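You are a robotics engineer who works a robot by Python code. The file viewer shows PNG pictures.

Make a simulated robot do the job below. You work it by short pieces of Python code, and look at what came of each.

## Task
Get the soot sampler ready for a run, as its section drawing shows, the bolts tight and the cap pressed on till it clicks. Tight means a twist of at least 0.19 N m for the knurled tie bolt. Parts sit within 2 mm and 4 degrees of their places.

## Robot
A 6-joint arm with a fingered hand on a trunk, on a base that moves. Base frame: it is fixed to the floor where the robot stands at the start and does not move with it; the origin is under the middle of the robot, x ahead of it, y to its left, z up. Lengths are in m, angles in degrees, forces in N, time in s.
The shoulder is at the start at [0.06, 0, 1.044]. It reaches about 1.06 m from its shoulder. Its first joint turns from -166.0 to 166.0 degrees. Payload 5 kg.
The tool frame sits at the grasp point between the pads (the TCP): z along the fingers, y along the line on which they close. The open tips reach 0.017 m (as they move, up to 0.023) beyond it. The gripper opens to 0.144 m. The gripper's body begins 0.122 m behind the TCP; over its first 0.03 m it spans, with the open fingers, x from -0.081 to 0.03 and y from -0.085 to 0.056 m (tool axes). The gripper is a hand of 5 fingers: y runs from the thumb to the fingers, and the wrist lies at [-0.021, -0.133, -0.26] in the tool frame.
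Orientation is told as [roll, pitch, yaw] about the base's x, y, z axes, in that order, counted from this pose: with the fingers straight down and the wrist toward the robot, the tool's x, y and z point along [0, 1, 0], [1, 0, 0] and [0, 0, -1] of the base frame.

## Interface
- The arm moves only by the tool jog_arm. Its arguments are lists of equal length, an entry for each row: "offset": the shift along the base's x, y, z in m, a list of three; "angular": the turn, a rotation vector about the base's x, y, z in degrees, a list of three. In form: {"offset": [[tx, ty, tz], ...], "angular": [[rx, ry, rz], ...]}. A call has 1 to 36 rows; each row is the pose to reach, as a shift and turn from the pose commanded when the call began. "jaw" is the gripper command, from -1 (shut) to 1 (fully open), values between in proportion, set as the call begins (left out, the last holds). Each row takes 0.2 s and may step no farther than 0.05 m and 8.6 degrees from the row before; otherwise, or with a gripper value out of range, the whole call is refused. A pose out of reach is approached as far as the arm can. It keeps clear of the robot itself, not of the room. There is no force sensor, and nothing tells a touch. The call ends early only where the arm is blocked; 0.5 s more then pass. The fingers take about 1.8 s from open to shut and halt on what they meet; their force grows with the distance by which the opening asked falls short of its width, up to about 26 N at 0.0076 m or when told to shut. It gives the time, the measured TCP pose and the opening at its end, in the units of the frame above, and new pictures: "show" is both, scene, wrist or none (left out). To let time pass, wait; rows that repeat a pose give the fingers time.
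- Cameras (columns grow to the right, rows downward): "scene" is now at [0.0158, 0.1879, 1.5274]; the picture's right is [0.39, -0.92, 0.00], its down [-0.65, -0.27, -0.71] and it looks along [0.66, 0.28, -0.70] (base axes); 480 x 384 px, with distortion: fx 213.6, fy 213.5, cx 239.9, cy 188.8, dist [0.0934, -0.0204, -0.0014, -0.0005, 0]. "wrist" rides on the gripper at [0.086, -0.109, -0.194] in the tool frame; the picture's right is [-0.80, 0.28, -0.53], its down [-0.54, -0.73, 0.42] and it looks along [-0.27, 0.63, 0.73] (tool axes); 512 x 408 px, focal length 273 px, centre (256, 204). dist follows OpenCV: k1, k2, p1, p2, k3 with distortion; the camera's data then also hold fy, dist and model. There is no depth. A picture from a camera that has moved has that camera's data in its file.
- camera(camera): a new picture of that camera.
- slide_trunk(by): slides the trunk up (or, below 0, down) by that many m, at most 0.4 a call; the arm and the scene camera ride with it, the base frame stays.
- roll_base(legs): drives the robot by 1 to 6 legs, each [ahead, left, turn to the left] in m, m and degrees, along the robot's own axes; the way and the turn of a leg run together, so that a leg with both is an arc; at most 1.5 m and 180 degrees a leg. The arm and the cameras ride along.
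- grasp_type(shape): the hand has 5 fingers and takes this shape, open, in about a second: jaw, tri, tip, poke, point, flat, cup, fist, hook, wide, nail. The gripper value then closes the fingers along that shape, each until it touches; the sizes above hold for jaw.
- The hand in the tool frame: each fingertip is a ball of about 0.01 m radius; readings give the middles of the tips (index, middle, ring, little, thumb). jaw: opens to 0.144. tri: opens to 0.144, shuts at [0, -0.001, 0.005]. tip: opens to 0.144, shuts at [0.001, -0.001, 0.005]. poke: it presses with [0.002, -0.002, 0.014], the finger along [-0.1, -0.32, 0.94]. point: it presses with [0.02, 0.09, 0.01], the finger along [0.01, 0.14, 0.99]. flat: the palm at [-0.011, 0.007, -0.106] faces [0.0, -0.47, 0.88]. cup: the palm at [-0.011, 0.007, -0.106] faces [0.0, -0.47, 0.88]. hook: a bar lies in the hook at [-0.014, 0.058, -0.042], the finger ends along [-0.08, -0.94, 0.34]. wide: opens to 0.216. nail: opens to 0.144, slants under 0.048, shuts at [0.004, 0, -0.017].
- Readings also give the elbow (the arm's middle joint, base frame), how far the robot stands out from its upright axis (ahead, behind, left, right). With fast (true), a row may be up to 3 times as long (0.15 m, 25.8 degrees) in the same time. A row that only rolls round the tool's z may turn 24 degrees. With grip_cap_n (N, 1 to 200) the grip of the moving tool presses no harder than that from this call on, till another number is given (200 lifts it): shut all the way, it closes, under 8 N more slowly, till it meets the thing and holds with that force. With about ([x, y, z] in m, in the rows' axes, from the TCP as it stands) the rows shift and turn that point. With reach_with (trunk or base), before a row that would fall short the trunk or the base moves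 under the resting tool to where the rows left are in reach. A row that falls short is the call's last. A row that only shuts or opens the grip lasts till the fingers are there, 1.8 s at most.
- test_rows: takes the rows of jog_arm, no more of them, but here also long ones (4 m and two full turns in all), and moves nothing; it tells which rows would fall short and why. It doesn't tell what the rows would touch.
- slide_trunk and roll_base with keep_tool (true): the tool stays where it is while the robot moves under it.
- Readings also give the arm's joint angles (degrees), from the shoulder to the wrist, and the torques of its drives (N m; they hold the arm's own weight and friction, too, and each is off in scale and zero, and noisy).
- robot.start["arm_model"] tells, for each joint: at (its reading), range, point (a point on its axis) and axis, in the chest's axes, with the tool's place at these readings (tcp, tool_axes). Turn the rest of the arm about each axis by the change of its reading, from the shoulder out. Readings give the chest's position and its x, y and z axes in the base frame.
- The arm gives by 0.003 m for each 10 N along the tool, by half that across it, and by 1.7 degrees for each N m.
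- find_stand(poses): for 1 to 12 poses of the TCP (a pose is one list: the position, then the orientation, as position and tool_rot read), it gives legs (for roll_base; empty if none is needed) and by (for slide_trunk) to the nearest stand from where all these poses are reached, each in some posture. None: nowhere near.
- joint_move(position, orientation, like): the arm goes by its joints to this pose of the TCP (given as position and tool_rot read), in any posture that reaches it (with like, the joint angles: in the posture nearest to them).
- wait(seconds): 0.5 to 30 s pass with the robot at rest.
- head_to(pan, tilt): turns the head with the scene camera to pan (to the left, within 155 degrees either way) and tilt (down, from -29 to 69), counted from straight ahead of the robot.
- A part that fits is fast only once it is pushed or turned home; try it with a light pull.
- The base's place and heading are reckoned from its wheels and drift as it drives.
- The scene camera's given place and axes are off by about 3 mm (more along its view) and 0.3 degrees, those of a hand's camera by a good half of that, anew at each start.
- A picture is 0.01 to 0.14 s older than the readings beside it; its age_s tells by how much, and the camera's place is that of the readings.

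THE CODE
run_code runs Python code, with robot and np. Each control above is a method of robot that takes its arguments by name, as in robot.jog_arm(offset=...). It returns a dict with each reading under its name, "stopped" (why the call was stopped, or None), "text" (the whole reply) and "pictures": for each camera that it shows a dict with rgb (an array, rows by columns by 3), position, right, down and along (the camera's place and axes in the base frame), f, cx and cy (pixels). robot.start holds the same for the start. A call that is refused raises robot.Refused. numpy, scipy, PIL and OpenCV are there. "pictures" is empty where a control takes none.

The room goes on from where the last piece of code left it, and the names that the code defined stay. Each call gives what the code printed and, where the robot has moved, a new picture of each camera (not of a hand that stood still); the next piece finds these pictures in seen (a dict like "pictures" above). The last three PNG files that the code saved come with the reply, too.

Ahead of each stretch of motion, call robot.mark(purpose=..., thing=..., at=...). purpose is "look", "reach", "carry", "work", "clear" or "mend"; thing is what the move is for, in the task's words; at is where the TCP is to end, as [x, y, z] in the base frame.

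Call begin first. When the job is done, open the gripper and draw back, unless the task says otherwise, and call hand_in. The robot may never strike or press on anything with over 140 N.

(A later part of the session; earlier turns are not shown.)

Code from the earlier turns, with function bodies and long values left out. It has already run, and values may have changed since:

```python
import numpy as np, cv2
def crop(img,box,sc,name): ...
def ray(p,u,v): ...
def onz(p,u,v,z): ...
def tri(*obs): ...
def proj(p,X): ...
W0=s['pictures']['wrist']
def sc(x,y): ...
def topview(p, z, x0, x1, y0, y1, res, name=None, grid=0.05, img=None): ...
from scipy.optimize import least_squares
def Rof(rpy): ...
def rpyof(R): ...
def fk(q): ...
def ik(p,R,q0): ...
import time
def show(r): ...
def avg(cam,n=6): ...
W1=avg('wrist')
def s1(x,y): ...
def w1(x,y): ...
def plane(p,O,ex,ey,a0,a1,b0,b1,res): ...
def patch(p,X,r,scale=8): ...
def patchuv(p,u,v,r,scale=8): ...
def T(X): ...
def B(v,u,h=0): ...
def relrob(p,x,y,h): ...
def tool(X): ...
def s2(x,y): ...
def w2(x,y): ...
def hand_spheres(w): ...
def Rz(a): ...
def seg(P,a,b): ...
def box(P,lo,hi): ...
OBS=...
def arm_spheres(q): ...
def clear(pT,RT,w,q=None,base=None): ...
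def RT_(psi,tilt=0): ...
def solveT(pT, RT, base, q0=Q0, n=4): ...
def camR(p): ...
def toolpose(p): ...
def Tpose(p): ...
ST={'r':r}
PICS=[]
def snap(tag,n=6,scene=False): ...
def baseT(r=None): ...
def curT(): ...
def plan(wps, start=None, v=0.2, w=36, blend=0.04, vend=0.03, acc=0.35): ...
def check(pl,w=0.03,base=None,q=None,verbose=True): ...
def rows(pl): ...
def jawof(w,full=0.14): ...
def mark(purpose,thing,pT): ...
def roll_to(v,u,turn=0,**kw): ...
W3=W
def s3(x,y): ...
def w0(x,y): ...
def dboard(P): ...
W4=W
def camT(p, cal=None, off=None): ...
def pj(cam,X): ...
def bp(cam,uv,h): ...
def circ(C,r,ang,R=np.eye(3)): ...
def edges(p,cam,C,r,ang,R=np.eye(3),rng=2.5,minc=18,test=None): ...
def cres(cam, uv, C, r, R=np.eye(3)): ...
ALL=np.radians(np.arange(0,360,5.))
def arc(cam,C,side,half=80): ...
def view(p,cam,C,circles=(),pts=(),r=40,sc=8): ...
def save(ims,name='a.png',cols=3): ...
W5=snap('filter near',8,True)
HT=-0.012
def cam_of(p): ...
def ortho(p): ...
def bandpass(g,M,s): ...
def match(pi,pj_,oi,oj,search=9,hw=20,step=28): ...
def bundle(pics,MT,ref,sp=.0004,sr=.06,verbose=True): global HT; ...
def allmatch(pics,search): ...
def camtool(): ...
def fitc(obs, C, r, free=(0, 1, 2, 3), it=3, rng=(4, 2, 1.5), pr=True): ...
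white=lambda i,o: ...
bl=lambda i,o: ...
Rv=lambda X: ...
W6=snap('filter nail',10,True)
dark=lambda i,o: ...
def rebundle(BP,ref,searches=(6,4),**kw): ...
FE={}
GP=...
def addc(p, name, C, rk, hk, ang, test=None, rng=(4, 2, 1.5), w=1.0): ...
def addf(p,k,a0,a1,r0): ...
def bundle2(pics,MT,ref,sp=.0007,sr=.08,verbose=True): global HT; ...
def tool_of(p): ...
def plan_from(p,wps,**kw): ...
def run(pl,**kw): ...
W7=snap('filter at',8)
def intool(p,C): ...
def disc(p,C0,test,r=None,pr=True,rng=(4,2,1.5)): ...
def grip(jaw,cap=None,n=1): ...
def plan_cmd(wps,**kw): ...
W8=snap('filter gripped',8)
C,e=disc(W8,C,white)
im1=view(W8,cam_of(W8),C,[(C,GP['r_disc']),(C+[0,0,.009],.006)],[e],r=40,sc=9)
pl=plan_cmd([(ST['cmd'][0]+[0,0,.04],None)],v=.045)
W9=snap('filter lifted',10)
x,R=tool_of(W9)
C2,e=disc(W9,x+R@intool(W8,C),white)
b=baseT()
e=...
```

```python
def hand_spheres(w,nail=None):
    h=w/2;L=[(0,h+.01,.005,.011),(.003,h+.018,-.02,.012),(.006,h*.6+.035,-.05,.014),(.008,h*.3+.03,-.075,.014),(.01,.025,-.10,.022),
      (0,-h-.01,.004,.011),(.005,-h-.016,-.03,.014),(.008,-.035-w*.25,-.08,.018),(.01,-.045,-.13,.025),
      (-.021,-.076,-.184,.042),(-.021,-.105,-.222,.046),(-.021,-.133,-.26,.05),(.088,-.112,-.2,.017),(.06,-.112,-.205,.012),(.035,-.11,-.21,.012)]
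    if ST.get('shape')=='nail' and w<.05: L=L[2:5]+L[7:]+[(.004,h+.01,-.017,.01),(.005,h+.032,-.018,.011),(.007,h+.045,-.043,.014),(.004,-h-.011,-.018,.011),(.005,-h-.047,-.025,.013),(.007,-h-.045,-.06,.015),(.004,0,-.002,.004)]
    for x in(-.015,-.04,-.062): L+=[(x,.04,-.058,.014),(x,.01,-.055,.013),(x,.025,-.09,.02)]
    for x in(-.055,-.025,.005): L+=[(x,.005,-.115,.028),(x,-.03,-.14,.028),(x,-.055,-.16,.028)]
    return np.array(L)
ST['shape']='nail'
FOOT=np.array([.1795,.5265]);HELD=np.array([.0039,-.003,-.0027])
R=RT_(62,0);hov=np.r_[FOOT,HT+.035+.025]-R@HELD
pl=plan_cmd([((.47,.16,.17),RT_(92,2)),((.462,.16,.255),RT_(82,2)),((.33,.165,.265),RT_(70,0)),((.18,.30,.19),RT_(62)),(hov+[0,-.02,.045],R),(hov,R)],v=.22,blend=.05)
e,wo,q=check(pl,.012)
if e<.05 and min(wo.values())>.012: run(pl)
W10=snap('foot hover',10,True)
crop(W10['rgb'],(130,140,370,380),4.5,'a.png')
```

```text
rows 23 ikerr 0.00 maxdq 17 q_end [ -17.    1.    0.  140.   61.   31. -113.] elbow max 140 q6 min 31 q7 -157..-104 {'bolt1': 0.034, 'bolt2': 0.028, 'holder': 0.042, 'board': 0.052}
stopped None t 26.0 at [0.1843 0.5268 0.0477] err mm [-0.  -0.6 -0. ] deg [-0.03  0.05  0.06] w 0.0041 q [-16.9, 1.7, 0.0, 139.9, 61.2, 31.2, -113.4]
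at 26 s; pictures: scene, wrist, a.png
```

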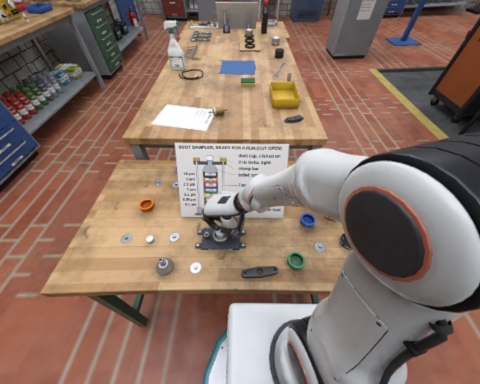

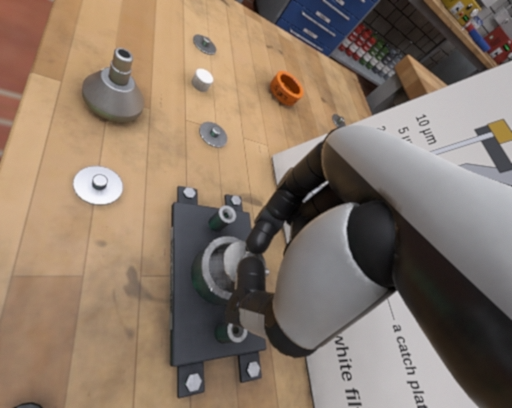

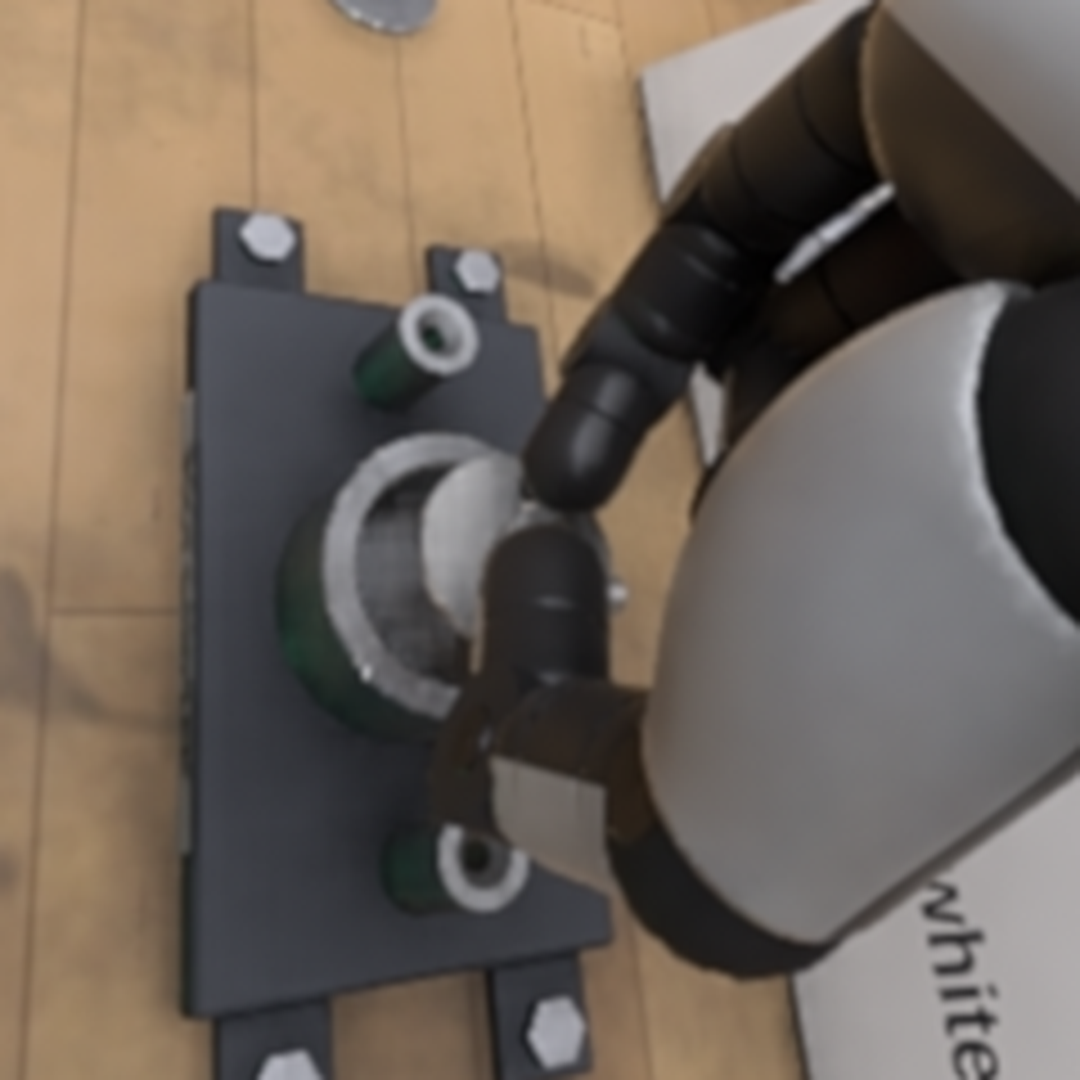

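```python
GP.update(r_scr=.0052,h_scr=.008)
def z10(x,y): return(130+x/4.5-.5,140+y/4.5-.5)
def z1(x,y): return(x/8-.5,160+y/8-.5)
light=lambda i,o:i.mean()>o.mean()+25
darkin=lambda i,o:i.mean()<o.mean()-25
steel=lambda i,o:(i[0]-i[2])<12 and (o[0]-o[2])>25
ims=[]
for p,L in[(W1,[('foot',z1(496,490)),('bL',z1(211,328)),('bR',z1(773,630)),('sFL',z1(166,187)),('sFR',z1(996,645)),('sNR',z1(825,877))]),
           (W10,[('foot',z10(448,573)),('bL',z10(438,334)),('bR',z10(483,862)),('sFL',z10(477,271)),('sFR',z10(556,1031)),('sNL',z10(267,237)),('sNR',(193.8,382.3))])]:
    cs=[];es=[]
    for n,uv in L:
        rk,hk=('ro_foot','h_foot') if n=='foot' else('r_boss','h_boss') if n[0]=='b' else('r_scr','h_scr')
        C=bp(cam_of(p),uv,HT+GP[hk])[0];c,r_,e=addc(p,n,C,rk,hk,'all',light,rng=(3,2,1.2),w=1 if n[0]!='s' else .5);cs.append((c,r_));es.append(e)
        if n=='foot': c,r_,e=addc(p,n,c,'ri_foot',hk,'all',darkin,rng=(2,1.5,1.2));cs.append((c,r_));es.append(e)
    ims.append(view(p,cam_of(p),cs[0][0],cs,es,r=125,sc=3))
save(ims)
for n,uv in[('pD',(97.5,185.5)),('pC',(212.5,134.5)),('pB',(204,44.5))]: addc(W10,n,bp(cam_of(W10),uv,HT+.0025)[0],'r_disc','h_disc','all',steel,w=.5)
addc(W7,'filter',FE['filter'],'r_disc','h_disc','all',white)
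addc(W7,'blue',FE['blue'],'ro','h_stage','far',bl);addc(W7,'blue',FE['blue'],'ri','h_stage','all',lambda i,o:o[2]>i[2]+15,rng=(2.5,1.5,1),w=.5)
BP=[W1,W3,W4,W5,W6,W7,W10]
def remat(BP,s_):
    MT=allmatch(BP,s_)
    for k in MT: MT[k][:,4:]*=3.5
    return MT
t0=time.time();MT=remat(BP,5);bundle2(BP,MT,1);print(time.time()-t0);print(FE)
```

```text
foot ro_foot [0.1799 0.5285] r 29.08 71 sd 0.10
foot ri_foot [0.1791 0.5279] r 22.71 67 sd 0.15
bL r_boss [0.1797 0.5804] r 9.43 69 sd 0.15
bR r_boss [0.1799 0.4766] r 9.62 72 sd 0.09
sFL r_scr [0.2077 0.6134] r 5.83 72 sd 0.15
sFR r_scr [0.2079 0.4436] r 6.04 72 sd 0.07
sNR r_scr [0.152  0.4435] r 5.99 72 sd 0.08
foot ro_foot [0.1803 0.5292] r 29.14 38 sd 0.18
foot ri_foot [0.18   0.5291] r 22.49 31 sd 0.13
bL r_boss [0.1802 0.5815] r 9.39 72 sd 0.17
bR r_boss [0.1805 0.477 ] r 9.35 43 sd 0.12
sFL r_scr [0.208  0.6144] r 5.89 72 sd 0.18
sFR r_scr [0.2086 0.4438] r 6.07 68 sd 0.22
sNL r_scr [0.1519 0.6143] r 5.94 72 sd 0.19
sNR r_scr [0.1524 0.4437] r 5.96 63 sd 0.24
pD r_disc [0.0694 0.6099] r 19.24 72 sd 0.12
pC r_disc [0.1879 0.7095] r 19.35 63 sd 0.15
pB r_disc [0.1832 0.885 ] r 19.11 34 sd 0.12
filter r_disc [0.4633 0.1593] r 19.92 46 sd 0.11
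blue ro [0.2563 0.1859] r 29.37 31 sd 0.10
blue ri [0.2566 0.186 ] r 21.90 57 sd 0.15
dp mm [-1.79  2.72  0.34] [0.63 0.6  1.11] dr mrad [ 1.73 -0.03  2.4 ] [0.74 0.85 1.7 ] HT -9.66 1.06
stands {0: array([ 0.2, -0.5,  0.8])}
{'h_boss': '37.85+-1.09', 'h_disc': '2.20+-0.31', 'h_foot': '38.50+-1.19', 'h_knob': '224.15+-0.44', 'h_scr': '10.71+-1.22', 'h_stage': '25.55+-0.18', 'r_boss': '9.38+-0.04', 'r_disc': '19.75+-0.05', 'r_knob': '12.65+-0.06', 'r_scr': '5.93+-0.04', 'ri': '22.16+-0.06', 'ri_foot': '22.37+-0.08', 'ro': '29.38+-0.08', 'ro_foot': '28.78+-0.10'}
wood 0.74 circ [0.4 0.3 0.3 0.4 0.5 0.4 0.9 0.7 0.8 0.5 0.7 0.5 0.3 0.4 0.7 1.1 0.6 0.6 0.4 0.2 0.2 0.6 0.6 0.7 0.6 0.4 0.4 0.4 0.5 0.8 0.4 0.3 0.5 0.6 0.8] tips [-0.4 -0.4 -0.  -0.1]
fix sd [0.2107 0.3655 0.6772 0.7991 0.8339 0.7636]
11.718517303466797
{'filter': array([0.4626, 0.1594]), 'blue': array([0.2567, 0.1863]), 'k1': array([0.3778, 0.1621]), 'foot': array([0.1792, 0.5283]), 'bL': array([0.1797, 0.5803]), 'bR': array([0.1796, 0.4771]), 'sFL': array([0.2077, 0.6132]), 'sFR': array([0.2075, 0.4441]), 'sNR': array([0.1519, 0.4441]), 'sNL': array([0.152 , 0.6133]), 'pD': array([0.0703, 0.6109]), 'pC': array([0.1896, 0.7107]), 'pB': array([0.1851, 0.8882])}
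at 26 s; pictures: a.png
```

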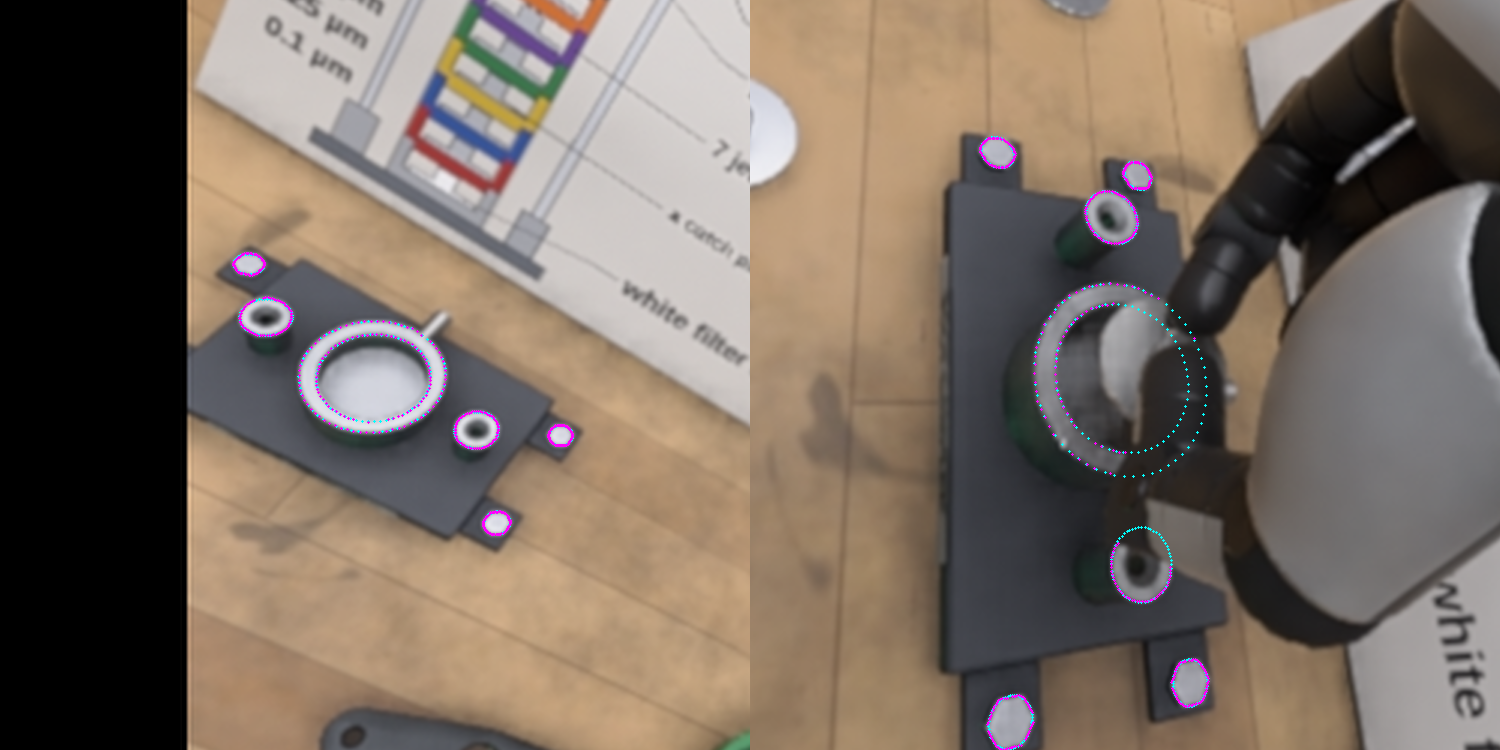

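```python
def heldfit(p,P0,r,test,fixz=True,ang='all',rng=(3,1.5,1.2),Rr=np.eye(3)):
    # circle fixed in the tool frame
    ct=camtool();x=np.array(P0,float)
    for k in range(3):
        e=edges(p,ct,x,r,ALL if isinstance(ang,str) else ang,Rr,rng=rng[k],test=test)
        f=lambda y:cres(ct,e,np.r_[y[:2]*1e-3,x[2] if fixz else y[2]*1e-3],r,Rr)
        R_=least_squares(f,x[:2 if fixz else 3]*1e3,loss='cauchy',f_scale=.25);x[:len(R_.x)]=R_.x*1e-3
    print('held mm',(x*1e3).round(2),len(e),'mad %.2f'%np.median(np.abs(R_.fun)));return x,e
P7,_=heldfit(W7,[.0034,0,-.0025],GP['r_disc'],white,False)
P8,_=heldfit(W8,P7+[0,-.0025,0],GP['r_disc'],white);P9,_=heldfit(W9,P8,GP['r_disc'],white);P10,e=heldfit(W10,P9,GP['r_disc'],light,ang=np.radians(np.arange(-70,100,4.)))
LM=[('bL','r_boss','h_boss'),('bR','r_boss','h_boss'),('sFL','r_scr','h_scr'),('sFR','r_scr','h_scr'),('sNL','r_scr','h_scr'),('sNR','r_scr','h_scr')]
def LMc(): return [(np.r_[FE[n],HT+GP[hk]],GP[rk],light,'all',1. if n[0]=='b' else .7) for n,rk,hk in LM]
def locate(p,circles,sp=.004,sr=.1,rng=(4,2,1.2),pr=True):
    # refine this picture's pose against known circles
    p.pop('fix',None);c0=cam_of(p);x=np.zeros(6);cam=lambda x:(c0[0]+x[:3]*1e-3,cv2.Rodrigues(x[3:]*1e-3)[0]@c0[1])
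    for k in range(3):
        E=[(edges(p,cam(x),C,r_,ALL if isinstance(a,str) and a=='all' else arc(c0,C,a) if isinstance(a,str) else a,rng=rng[k],test=t),C,r_,w) for C,r_,t,a,w in circles];E=[e for e in E if len(e[0])>8]
        sg=[.8,.3,.25][k];rob=lambda e:np.sign(e)*np.sqrt(2*np.log1p(e*e/2))
        f=lambda x:np.concatenate([rob(cres(cam(x),e,C,r_)/sg)*w*.6 for e,C,r_,w in E]+[x[:3]/(sp*1e3),x[3:]/(sr*17.45)])
        x=least_squares(f,x).x
    p['fix']=x*1e-3
    if pr: print('fix',x.round(2),[(len(e),round(float(np.median(np.abs(cres(cam(x),e,C,r_)))),2)) for e,C,r_,w in E])
    return E
FOOT=(FE['bL']+FE['bR'])/2*.6+FE['foot']*.4;RIM=HT+GP['h_foot'];print(FOOT,RIM,tool_of(W10)[0])
R=RT_(62,0);aim=P10+[0,.001,0];tg=np.r_[FOOT,0]-R@aim;tg[2]=RIM+.003-.0073
pl=plan_from(W10,[(tg+[0,0,.008],R),(tg,R)],v=.05);check(pl,.012);run(pl)
W11=snap('foot low',10)
E=locate(W11,LMc()+[(np.r_[FOOT,RIM],GP['ro_foot'],light,'all',1),(np.r_[FOOT,RIM],GP['ri_foot'],darkin,'all',1)])
print('rim in tool',intool(W11,np.r_[FOOT,RIM])*1e3,ST['r']['fingertips']);P11,e=heldfit(W11,P10,GP['r_disc'],light,ang=np.radians(np.arange(-70,100,4.)))
save([view(W11,cam_of(W11),np.r_[FOOT,RIM],[(c[1],c[2]) for c in E],[e],r=60,sc=8)])
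```

```text
held mm [ 3.36  0.1  -2.73] 46 mad 0.07
held mm [ 3.86 -2.43 -2.73] 36 mad 0.17
held mm [ 3.9  -3.26 -2.73] 28 mad 0.11
held mm [ 4.07 -3.67 -2.73] 36 mad 0.32
[0.1795 0.5285] 0.028845265460305154 [0.1846 0.5265 0.0485]
rows 3 ikerr 0.00 maxdq 3 q_end [ -17.    5.    0.  140.   69.   30. -121.] elbow max 140 q6 min 30 q7 -121..-116 {'board': 0.041}
stopped None t 27.1 at [0.1846 0.528  0.0239] err mm [ 0.2 -0.9 -0.6] deg [-0.11  0.09  0.01] w 0.0041 q [-17.4, 5.2, 0.0, 140.5, 69.8, 29.5, -121.7]
fix [-1.05  0.39  0.92  2.62  0.21  0.  ] [(72, 0.17), (41, 0.11), (72, 0.2), (72, 0.19), (72, 0.12), (72, 0.26), (32, 0.38), (29, 0.38)]
rim in tool [ 3.3385 -2.2472 -3.9076] [[0.0047, 0.0111, -0.0158], [-0.0117, -0.004, -0.0816], [-0.0361, -0.0069, -0.0913], [-0.0525, -0.008, -0.0974], [0.0039, -0.0148, -0.0176]]
held mm [ 3.94 -3.09 -2.73] 36 mad 0.22
at 27 s; pictures: scene, wrist, a.png
```

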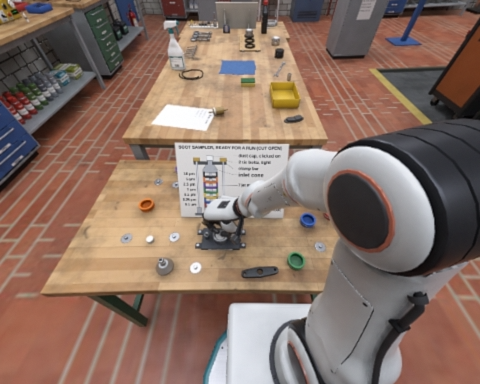

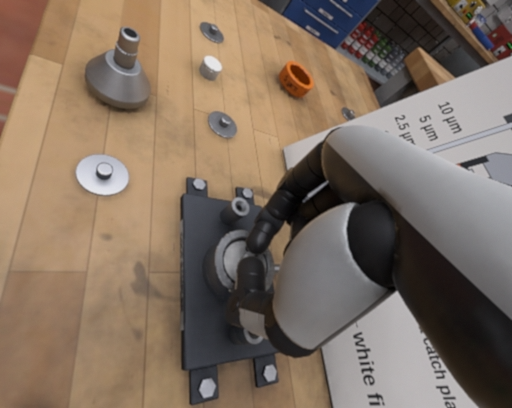

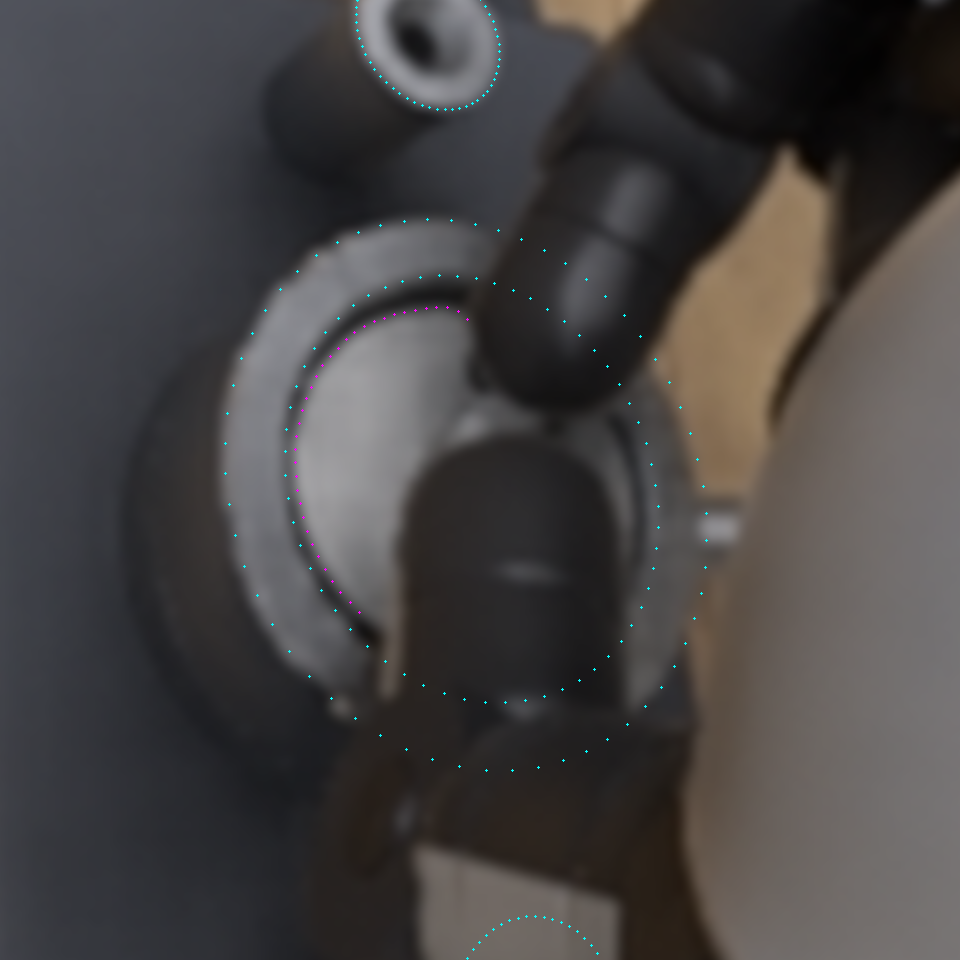

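```python
x,R=tool_of(W11);pl=plan_from(W11,[(x+R@[-.0005,0,.0033],None)],v=.02);run(pl)
W12=snap('foot down',10)
E=locate(W12,LMc());print('rim in tool',intool(W12,np.r_[FOOT,RIM])*1e3,ST['r']['fingertips'],ST['r']['joint torques'],W11['read']['joint torques'])
save([view(p,camtool(),np.zeros(3),r=60,sc=7) for p in(W11,W12)])
def shift(pa,pb,box):
    x0,y0,x1,y1=box;a=pa['rgb'][y0:y1,x0:x1].mean(2).astype(np.float32);b=pb['rgb'].mean(2).astype(np.float32);M=np.float32([[1,0,x0],[0,1,y0]])
    cc,M=cv2.findTransformECC(a,b,M,cv2.MOTION_TRANSLATION,(3,50,1e-5),None,1);return (M[:,2]-[x0,y0]).round(2),round(cc,3)
print('index',shift(W11,W12,(254,222,272,246)),'thumb',shift(W11,W12,(242,266,262,290)),'thumb2',shift(W11,W12,(240,302,266,332)))
```

```text
stopped None t 27.7 at [0.1845 0.5291 0.0202] err mm [ 0.6  0.4 -1.4] deg [-0.03 -0.14  0.04] w 0.0041 q [-17.3, 5.9, 0.0, 140.4, 71.2, 29.5, -123.2]
fix [-0.01 -1.02  0.7   1.84 -0.36 -0.43] [(72, 0.18), (37, 0.11), (72, 0.18), (72, 0.19), (71, 0.16), (72, 0.25)]
rim in tool [ 4.5324 -2.2868 -7.8104] [[0.0047, 0.0111, -0.0158], [-0.0117, -0.004, -0.0816], [-0.0361, -0.0069, -0.0913], [-0.0525, -0.008, -0.0974], [0.0039, -0.0148, -0.0176]] [0.01, -16.43, -0.59, -12.03, 0.91, 1.23, 0.0] [0.18, -15.67, -0.69, -12.42, 0.92, 1.2, 0.0]
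index (array([ 0.02, -0.02]), 0.998) thumb (array([-0.07, -0.03]), 0.998) thumb2 (array([0.22, 0.01]), 0.993)
at 28 s; pictures: scene, wrist, a.png
```

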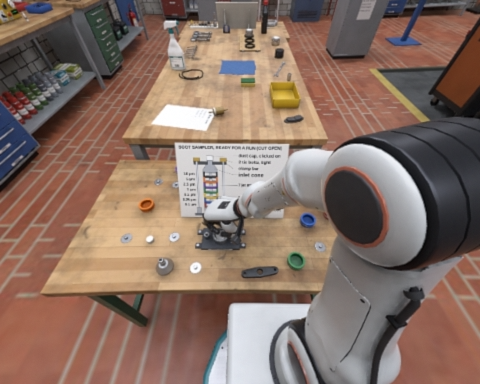

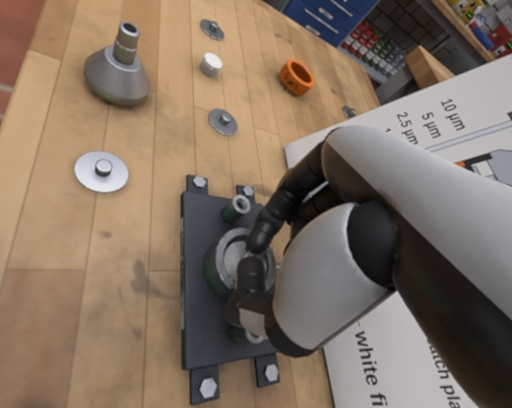

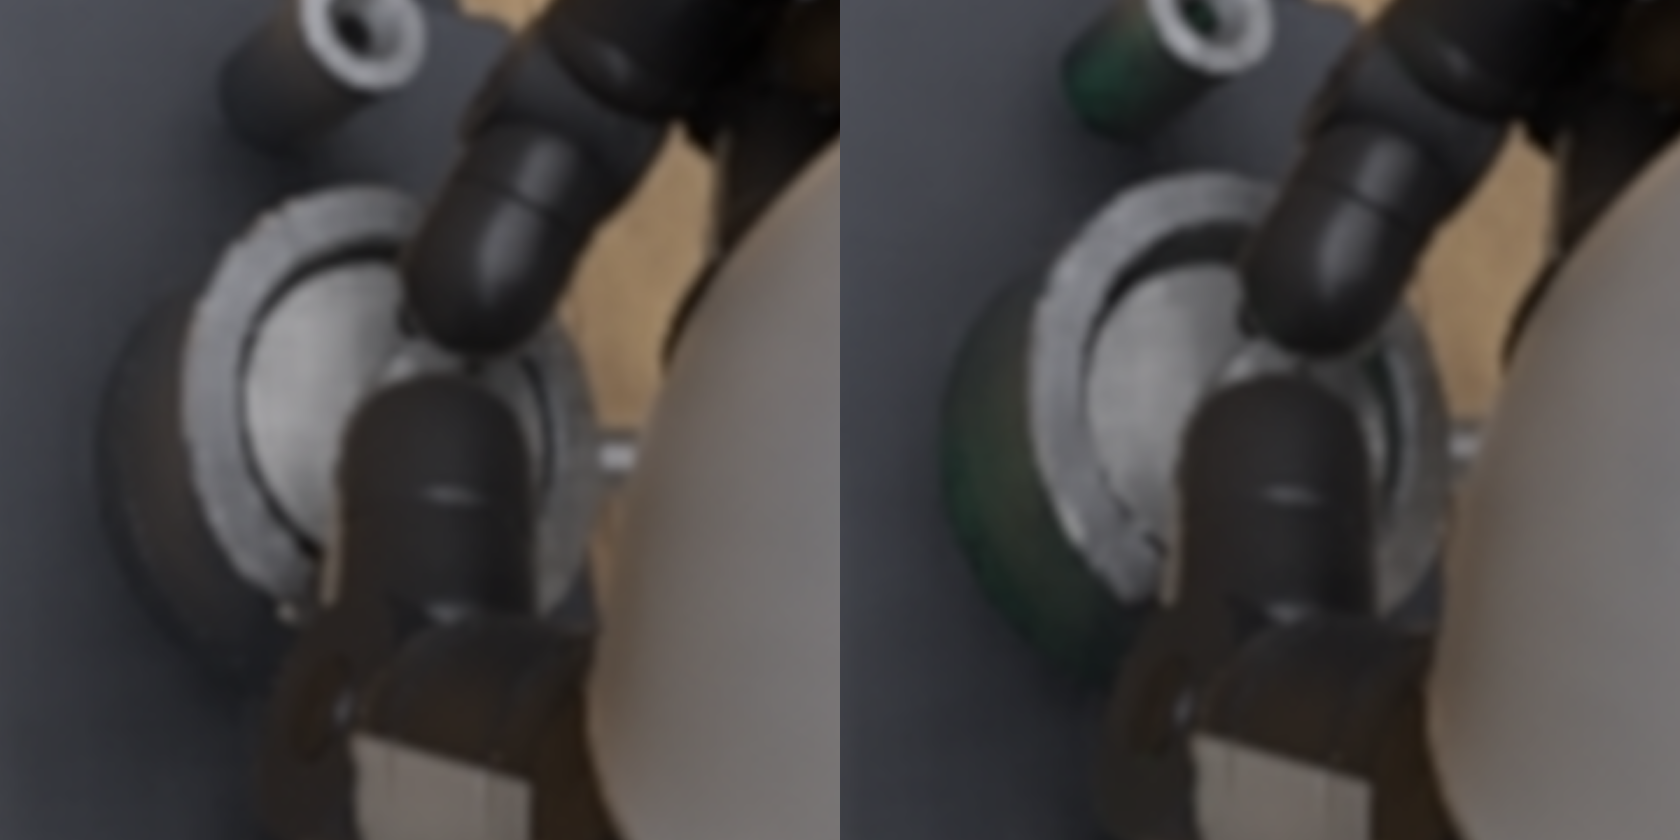

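```python
x,R=tool_of(W12);pl=plan_from(W12,[(x+R@[.0004,0,.0015],None)],v=.02);run(pl)
W13=snap('foot down2',10)
E=locate(W13,LMc());print('rim in tool',intool(W13,np.r_[FOOT,RIM])*1e3,ST['r']['fingertips'],ST['r']['joint torques'])
print('index',shift(W12,W13,(254,222,272,246)),'thumb',shift(W12,W13,(242,266,262,290)),'thumb2',shift(W12,W13,(240,302,266,332)))
save([view(p,camtool(),np.zeros(3),r=60,sc=7) for p in(W12,W13)])
```

```text
stopped None t 28.4 at [0.1828 0.5297 0.0179] err mm [-1.4  1.1 -1.7] deg [-0.24  0.11 -0.07] w 0.0038 q [-17.4, 6.0, 0.0, 140.6, 71.8, 29.3, -123.7]
fix [ 0.61 -1.38  1.99  2.34 -1.24  0.78] [(72, 0.16), (33, 0.15), (72, 0.18), (72, 0.21), (72, 0.13), (72, 0.26)]
rim in tool [ 3.4798 -2.2497 -8.7062] [[0.0047, 0.0111, -0.0158], [-0.0117, -0.004, -0.0816], [-0.0361, -0.0069, -0.0913], [-0.0525, -0.008, -0.0974], [0.0039, -0.0148, -0.0176]] [0.24, -16.23, -0.69, -12.34, 0.87, 1.24, 0.03]
index (array([0.38, 0.2 ]), 0.989) thumb (array([0.1 , 0.04]), 0.997) thumb2 (array([ 0.17, -0.1 ]), 0.994)
at 28 s; pictures: scene, wrist, a.png
```

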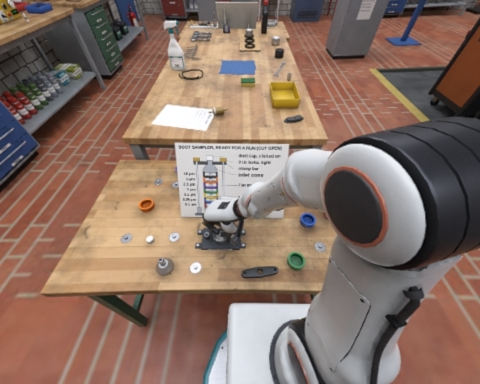

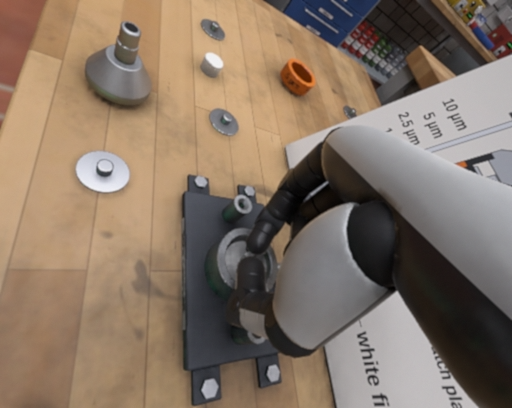

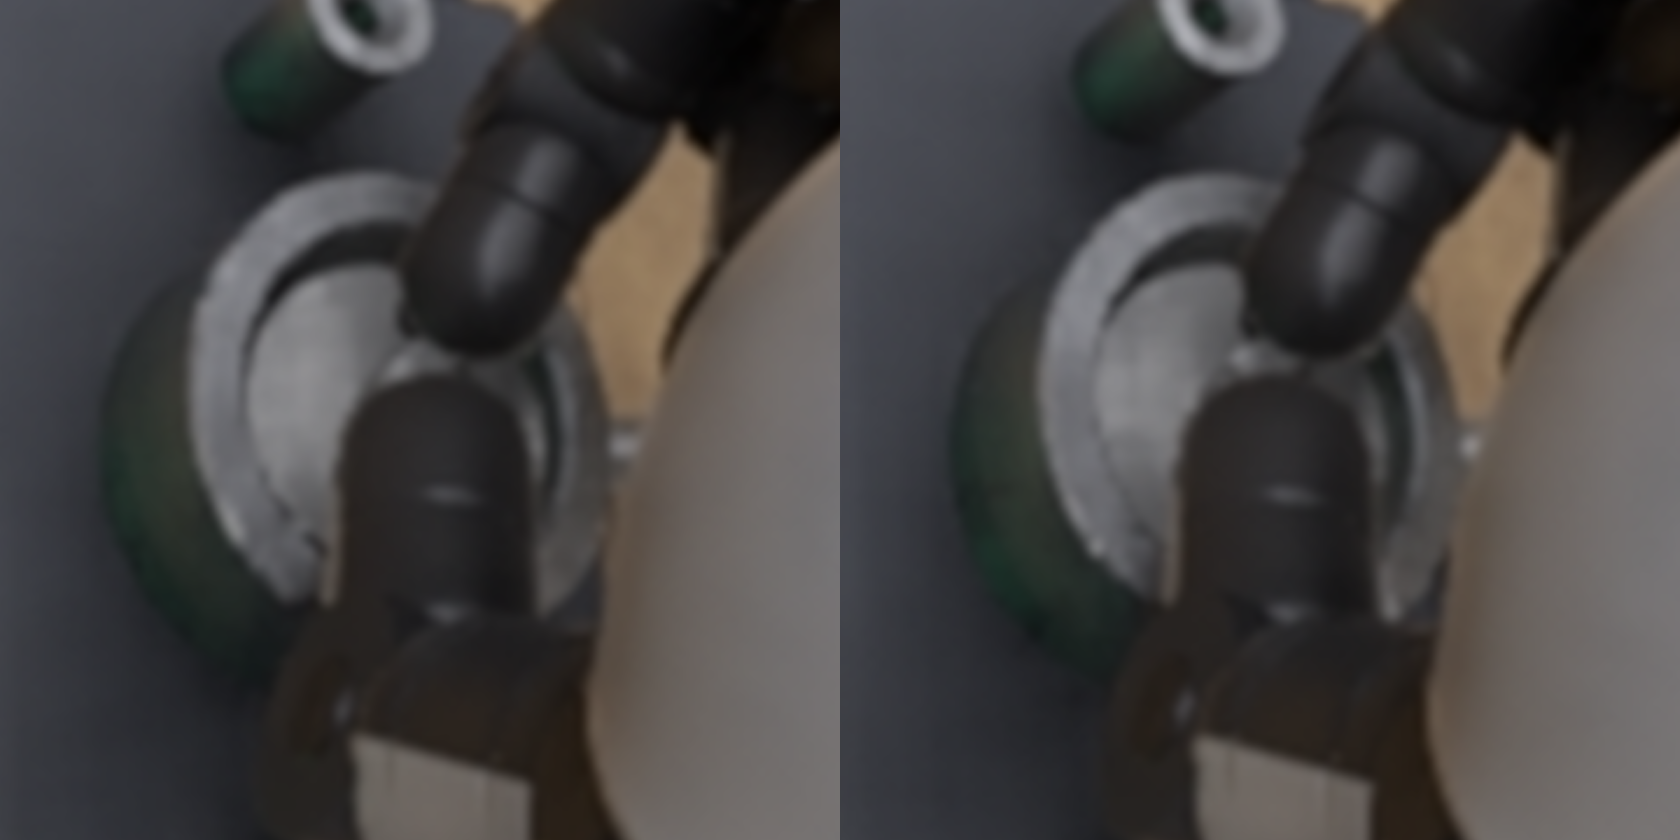

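```python
x,R=tool_of(W13);mark('clear','white filter',x+[0,0,.07])
grip(jawof(.014))
W14=snap('foot released',8)
pl=plan_from(W13,[(x+[0,0,.03],None),(x+[-.0,-.03,.085],RT_(60))],v=.12);run(pl)
W15=snap('foot after',10)
E=locate(W15,LMc()+[(np.r_[FOOT,RIM],GP['ro_foot'],light,'all',1),(np.r_[FOOT,RIM],GP['ri_foot'],darkin,'all',1)])
Cd=np.r_[FOOT,RIM-.0176+.0022]
save([view(p,cam_of(W13) if p is W14 else cam_of(p),np.r_[FOOT,RIM],[(Cd,GP['r_disc']),(Cd+[0,0,.009],.006)],r=45,sc=9) for p in(W14,W15)])
```

```text
grip None 29.7 0.015 [0.004, 0.0181, -0.0154] [-0.0112, -0.0051, -0.0697] [0.004, -0.0183, -0.0171]
stopped None t 31.7 at [0.1836 0.4981 0.1044] err mm [-0.1 -0.7 -0.7] deg [-0.25 -0.21 -0.06] w 0.0145 q [-12.9, -7.9, 0.0, 139.6, 43.9, 38.0, -99.2]
fix [ 0.47  0.69  0.61  0.53  0.33 -1.99] [(72, 0.13), (72, 0.07), (72, 0.11), (72, 0.16), (72, 0.12), (72, 0.16), (71, 0.07), (63, 0.32)]
at 32 s; pictures: scene, wrist, a.png
```

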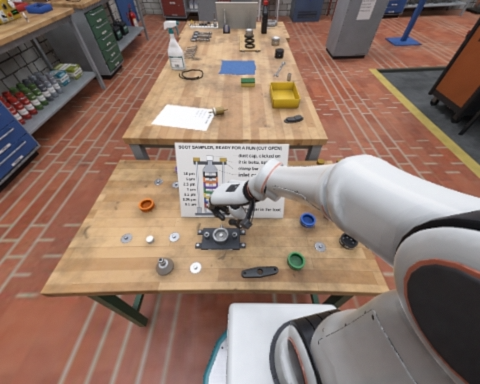

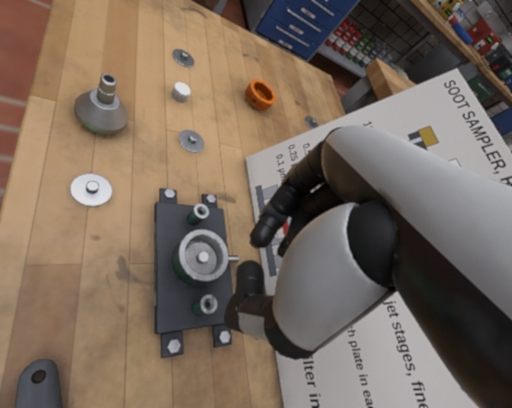

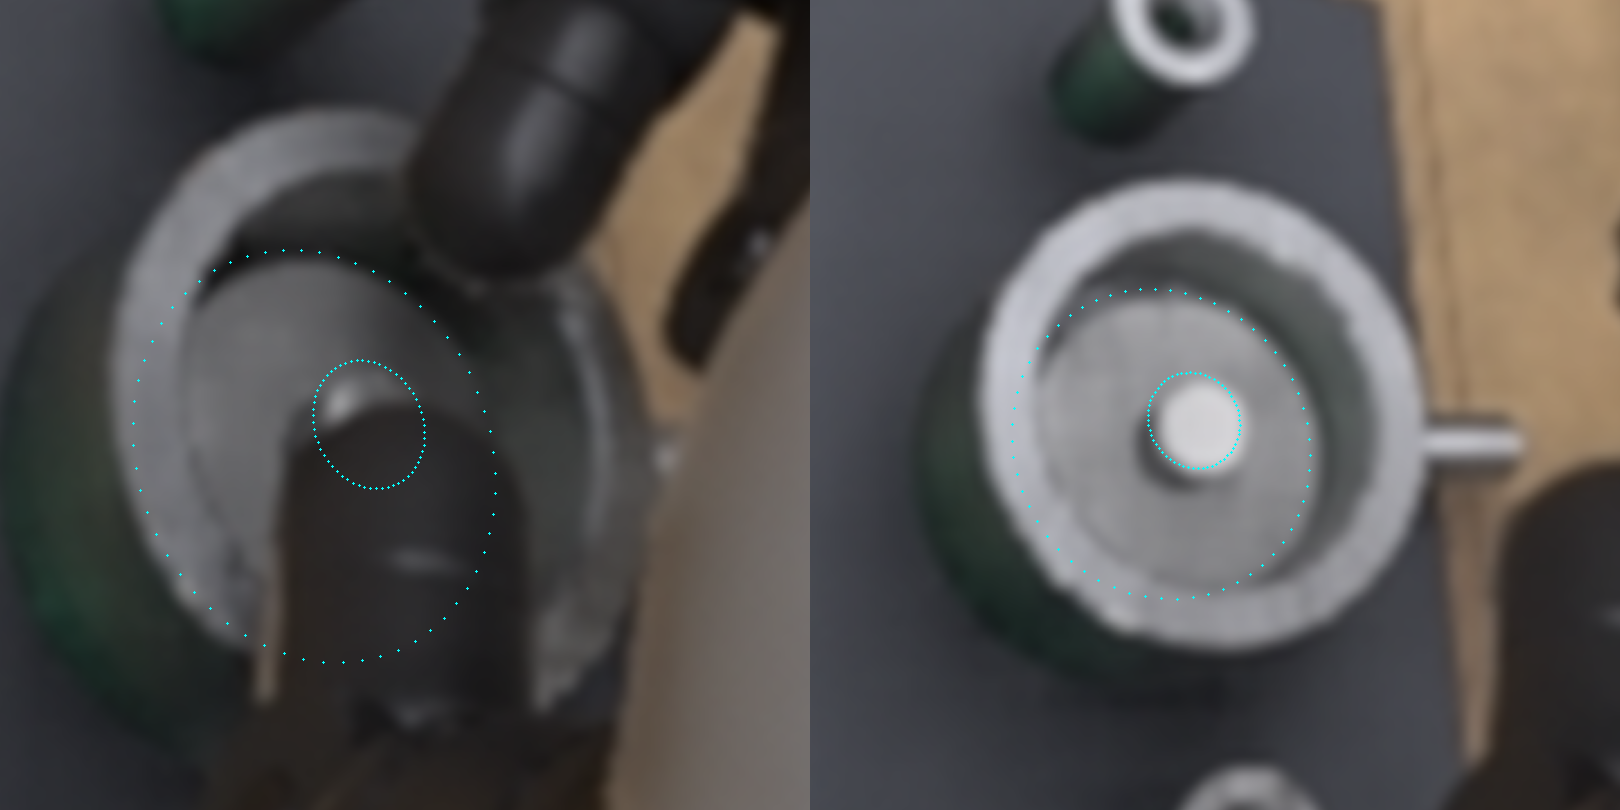

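```python
k=fitc([(W15,'all',light)],Cd+[0,0,.009],.006,(0,1,3),rng=(2.5,1.5,1));print('knob off',(k[0][:2]-FOOT)*1e3)
k=fitc([(W15,'far',light)],Cd,GP['r_disc'],(0,1),rng=(2.5,1.5,1));print('disc off',(k[0][:2]-FOOT)*1e3)
redt=lambda i,o:(i[0]-i[1])>(o[0]-o[1])+25
for p,uv in[(W4,w1(15,722)),(W0,w0(556,742))]:
    C=bp(cam_of(p),uv,HT+.0255)[0];fitc([(p,'far',redt)],C,.0288,(0,1))
for uv in[(149,838),(245,888),(418,632),(348,588)]: print(bp(cam_of(W4),w1(*uv),HT+.044),end='')
print()
for uv in[(130,770),(261,838),(483,532),(398,473)]: print(bp(cam_of(W5),w1(*uv),HT+.044),end='')
print()
for p,L in[(W4,[(352,653),(244,799)]),(W5,[(401,549),(263,725)])]:
    print([bp(cam_of(p),w1(*uv),HT+.044)[0] for uv in L])
RED=np.array([.295,.087,HT+.018+.004])
for psi in(-60,-45,-30,0,20,40,60,75,90):
    print(psi,[(tl,min(clear(RED,RT_(psi,tl),.076).items(),key=lambda kv:kv[1])) for tl in(0,-10,-20)])
```

```text
C [0.1805 0.5275 0.0224] h 32.10 r 5.65 n [72] mad 0.16
knob off [ 1.0142 -1.0246]
C [0.1806 0.5278 0.0134] h 23.10 r 19.75 n [41] mad 0.07
disc off [ 1.1202 -0.7421]
C [0.2915 0.0833 0.0158] h 25.50 r 28.80 n [13] mad 0.17
C [0.2937 0.081  0.0158] h 25.50 r 28.80 n [41] mad 0.09
[[0.3608 0.0694 0.0343]][[0.3999 0.069  0.0343]][[0.3998 0.1893 0.0343]][[0.3605 0.19   0.0343]]
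[[0.36   0.0694 0.0343]][[0.3979 0.0697 0.0343]][[0.3999 0.1895 0.0343]][[0.3614 0.1906 0.0343]]
[array([0.3802, 0.1644, 0.0343]), array([0.38  , 0.094 , 0.0343])]
[array([0.3796, 0.1648, 0.0343]), array([0.3797, 0.094 , 0.0343])]
-60 [(0, ('holder', 0.024)), (-10, ('holder', 0.018)), (-20, ('board', -0.0))]
-45 [(0, ('holder', 0.009)), (-10, ('holder', 0.006)), (-20, ('holder', 0.003))]
-30 [(0, ('holder', -0.002)), (-10, ('holder', -0.004)), (-20, ('holder', -0.005))]
0 [(0, ('holder', -0.008)), (-10, ('holder', -0.008)), (-20, ('holder', -0.008))]
20 [(0, ('holder', -0.004)), (-10, ('holder', -0.002)), (-20, ('holder', -0.001))]
40 [(0, ('holder', 0.007)), (-10, ('holder', 0.009)), (-20, ('holder', 0.011))]
60 [(0, ('bolt2', -0.006)), (-10, ('bolt2', 0.004)), (-20, ('bolt2', 0.016))]
75 [(0, ('bolt2', -0.004)), (-10, ('bolt2', 0.012)), (-20, ('bolt2', 0.028))]
90 [(0, ('bolt2', -0.002)), (-10, ('bolt2', 0.018)), (-20, ('bolt2', 0.03))]
at 32 s; pictures: none, as the robot has not moved
```

```python
OBS['holder']=lambda P:box(P,(.359,.068,-.01),(.401,.191,.035))
PAD=np.array([0.0002,-.0005,.0035])   # middle between the upright fingertips
R=RT_(78,-12);RED=np.array([.293,.083]);g=np.r_[RED,HT+.018]-R@PAD
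mark('reach','red 0.1 um jet stage',g)
pl=plan_from(W15,[((.23,.2,.11),RT_(72,-9)),(g+[-.004,0,.07],R),(g+[0,0,.035],R)],v=.22);e,wo,q=check(pl,.078);print(clear(g,R,.078))
if e<.05 and min(wo.values())>.012: run(pl,jaw=jawof(.078))
W16=snap('red hover',8);print(ST['r']['fingertips'])
def hue(name):
    f={'red':lambda c:c[0]/(c[1]+c[2]+20)*2,'blue':lambda c:c[2]/(c[0]+15),'green':lambda c:c[1]/(c[0]+15),'purple':lambda c:c[2]/(c[1]+15),'yellow':lambda c:(c[0]+c[1])/(c[2]+30)/2,'orange':lambda c:c[0]/(c[2]+30)*.5,'black':lambda c:60/(c[0]+10)}[name]
    return lambda i,o:f(i)>f(o)+.25
def stagefit(p,C0,col,free=(0,1,2),R0s=np.eye(3),tilt=False,cam=None,rng=(4,2,1.3),pr=True,otest=None,angs=None):
    # top face of a stage: outer edge on the far side, inner edge all round
    cam=cam or cam_of(p);C=np.array(C0,float);Rs=R0s.copy();free=list(free);th_=np.zeros(2)
    for k in range(3):
        Rr=R0s@cv2.Rodrigues(np.r_[th_,0])[0];d=R0s.T@(cam[0]-C);a0=np.arctan2(d[1],d[0])
        eo=edges(p,cam,C,GP['ro'],a0+np.radians(np.arange(75,286,3.)),Rr,rng=rng[k],test=otest or hue(col))
        en=edges(p,cam,C,GP['ro'],a0+np.radians(np.arange(-60,61,3.)),Rr,rng=min(rng[k],2),minc=10,test=lambda i,o:i.sum()>o.sum()+12) if k else np.zeros((0,2))
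        ei=edges(p,cam,C,GP['ri'],a0+np.radians(np.arange(0,360,3.)),Rr,rng=min(rng[k],2),minc=10,test=lambda i,o:o.sum()>i.sum()+12) if k else np.zeros((0,2))
        def f(y):
            z=C.copy();z[free]=y[:len(free)]*1e-3;t=y[len(free):]*1e-2 if tilt else th_;Rr=R0s@cv2.Rodrigues(np.r_[t,0])[0]
            return np.concatenate([cres(cam,e,z,r_,Rr)*w for e,r_,w in[(eo,GP['ro'],1),(en,GP.get('ro_n',GP['ro']),.5),(ei,GP['ri'],.7)] if len(e)]+([t*1e2/(8 if k else .5)] if tilt else [])+([np.array([(z[2]-C0[2])*1e3/2])] if k==0 else []))
        R_=least_squares(f,np.r_[C[free]*1e3,th_*1e2 if tilt else []],loss='cauchy',f_scale=.25 if k else .6);C[free]=R_.x[:len(free)]*1e-3
        if tilt: th_=R_.x[len(free):]*1e-2
    Rr=R0s@cv2.Rodrigues(np.r_[th_,0])[0]
    if pr: print(col,'C',(C*1e3).round(2),'tilt',np.degrees(th_).round(2),[(len(e),round(float(np.median(cres(cam,e,C,r_,Rr))),2),round(float(np.std(cres(cam,e,C,r_,Rr))),2)) for e,r_ in[(eo,GP['ro']),(en,GP.get('ro_n',GP['ro'])),(ei,GP['ri'])] if len(e)])
    return C,Rr,[eo,en,ei]
C,_,E=stagefit(W16,np.r_[RED,HT+.0255],'red',(0,1));C3,_,E=stagefit(W16,C,'red');print(HT+.0255)
save([view(W16,cam_of(W16),C,[],E,r=55,sc=9),view(W16,cam_of(W16),C,r=55,sc=9)])
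```

```text
rows 14 ikerr 0.00 maxdq 9 q_end [  40.   28.    0.  103.   20.   77. -167.] elbow max 140 q6 min 40 q7 -167..-101 {'bolt1': 0.033, 'bolt2': 0.017, 'holder': 0.045}
{'bolt1': 0.041, 'bolt2': 0.019, 'holder': 0.033, 'board': 0.119}
stopped None t 35.6 at [0.2905 0.0837 0.0454] err mm [-2.1  0.1 -1.4] deg [-0.02  0.33  0.31] w 0.0799 q [39.7, 27.9, 0.0, 103.4, 20.1, 77.3, -167.4]
[[-0.0004, 0.0498, 0.0064], [-0.0114, -0.0054, -0.067], [-0.0356, -0.0099, -0.0794], [-0.0514, -0.0115, -0.0885], [-0.0001, -0.0518, 0.0038]]
red C [290.61  83.68  15.84] tilt [0. 0.] [(71, -0.38, 0.25), (38, -0.65, 0.33), (120, -0.03, 0.32)]
red C [292.27  84.57  13.53] tilt [0. 0.] [(71, -0.03, 0.25), (40, -0.28, 0.37), (120, 0.21, 0.32)]
0.015842572190309635
at 36 s; pictures: scene, wrist, a.png
```

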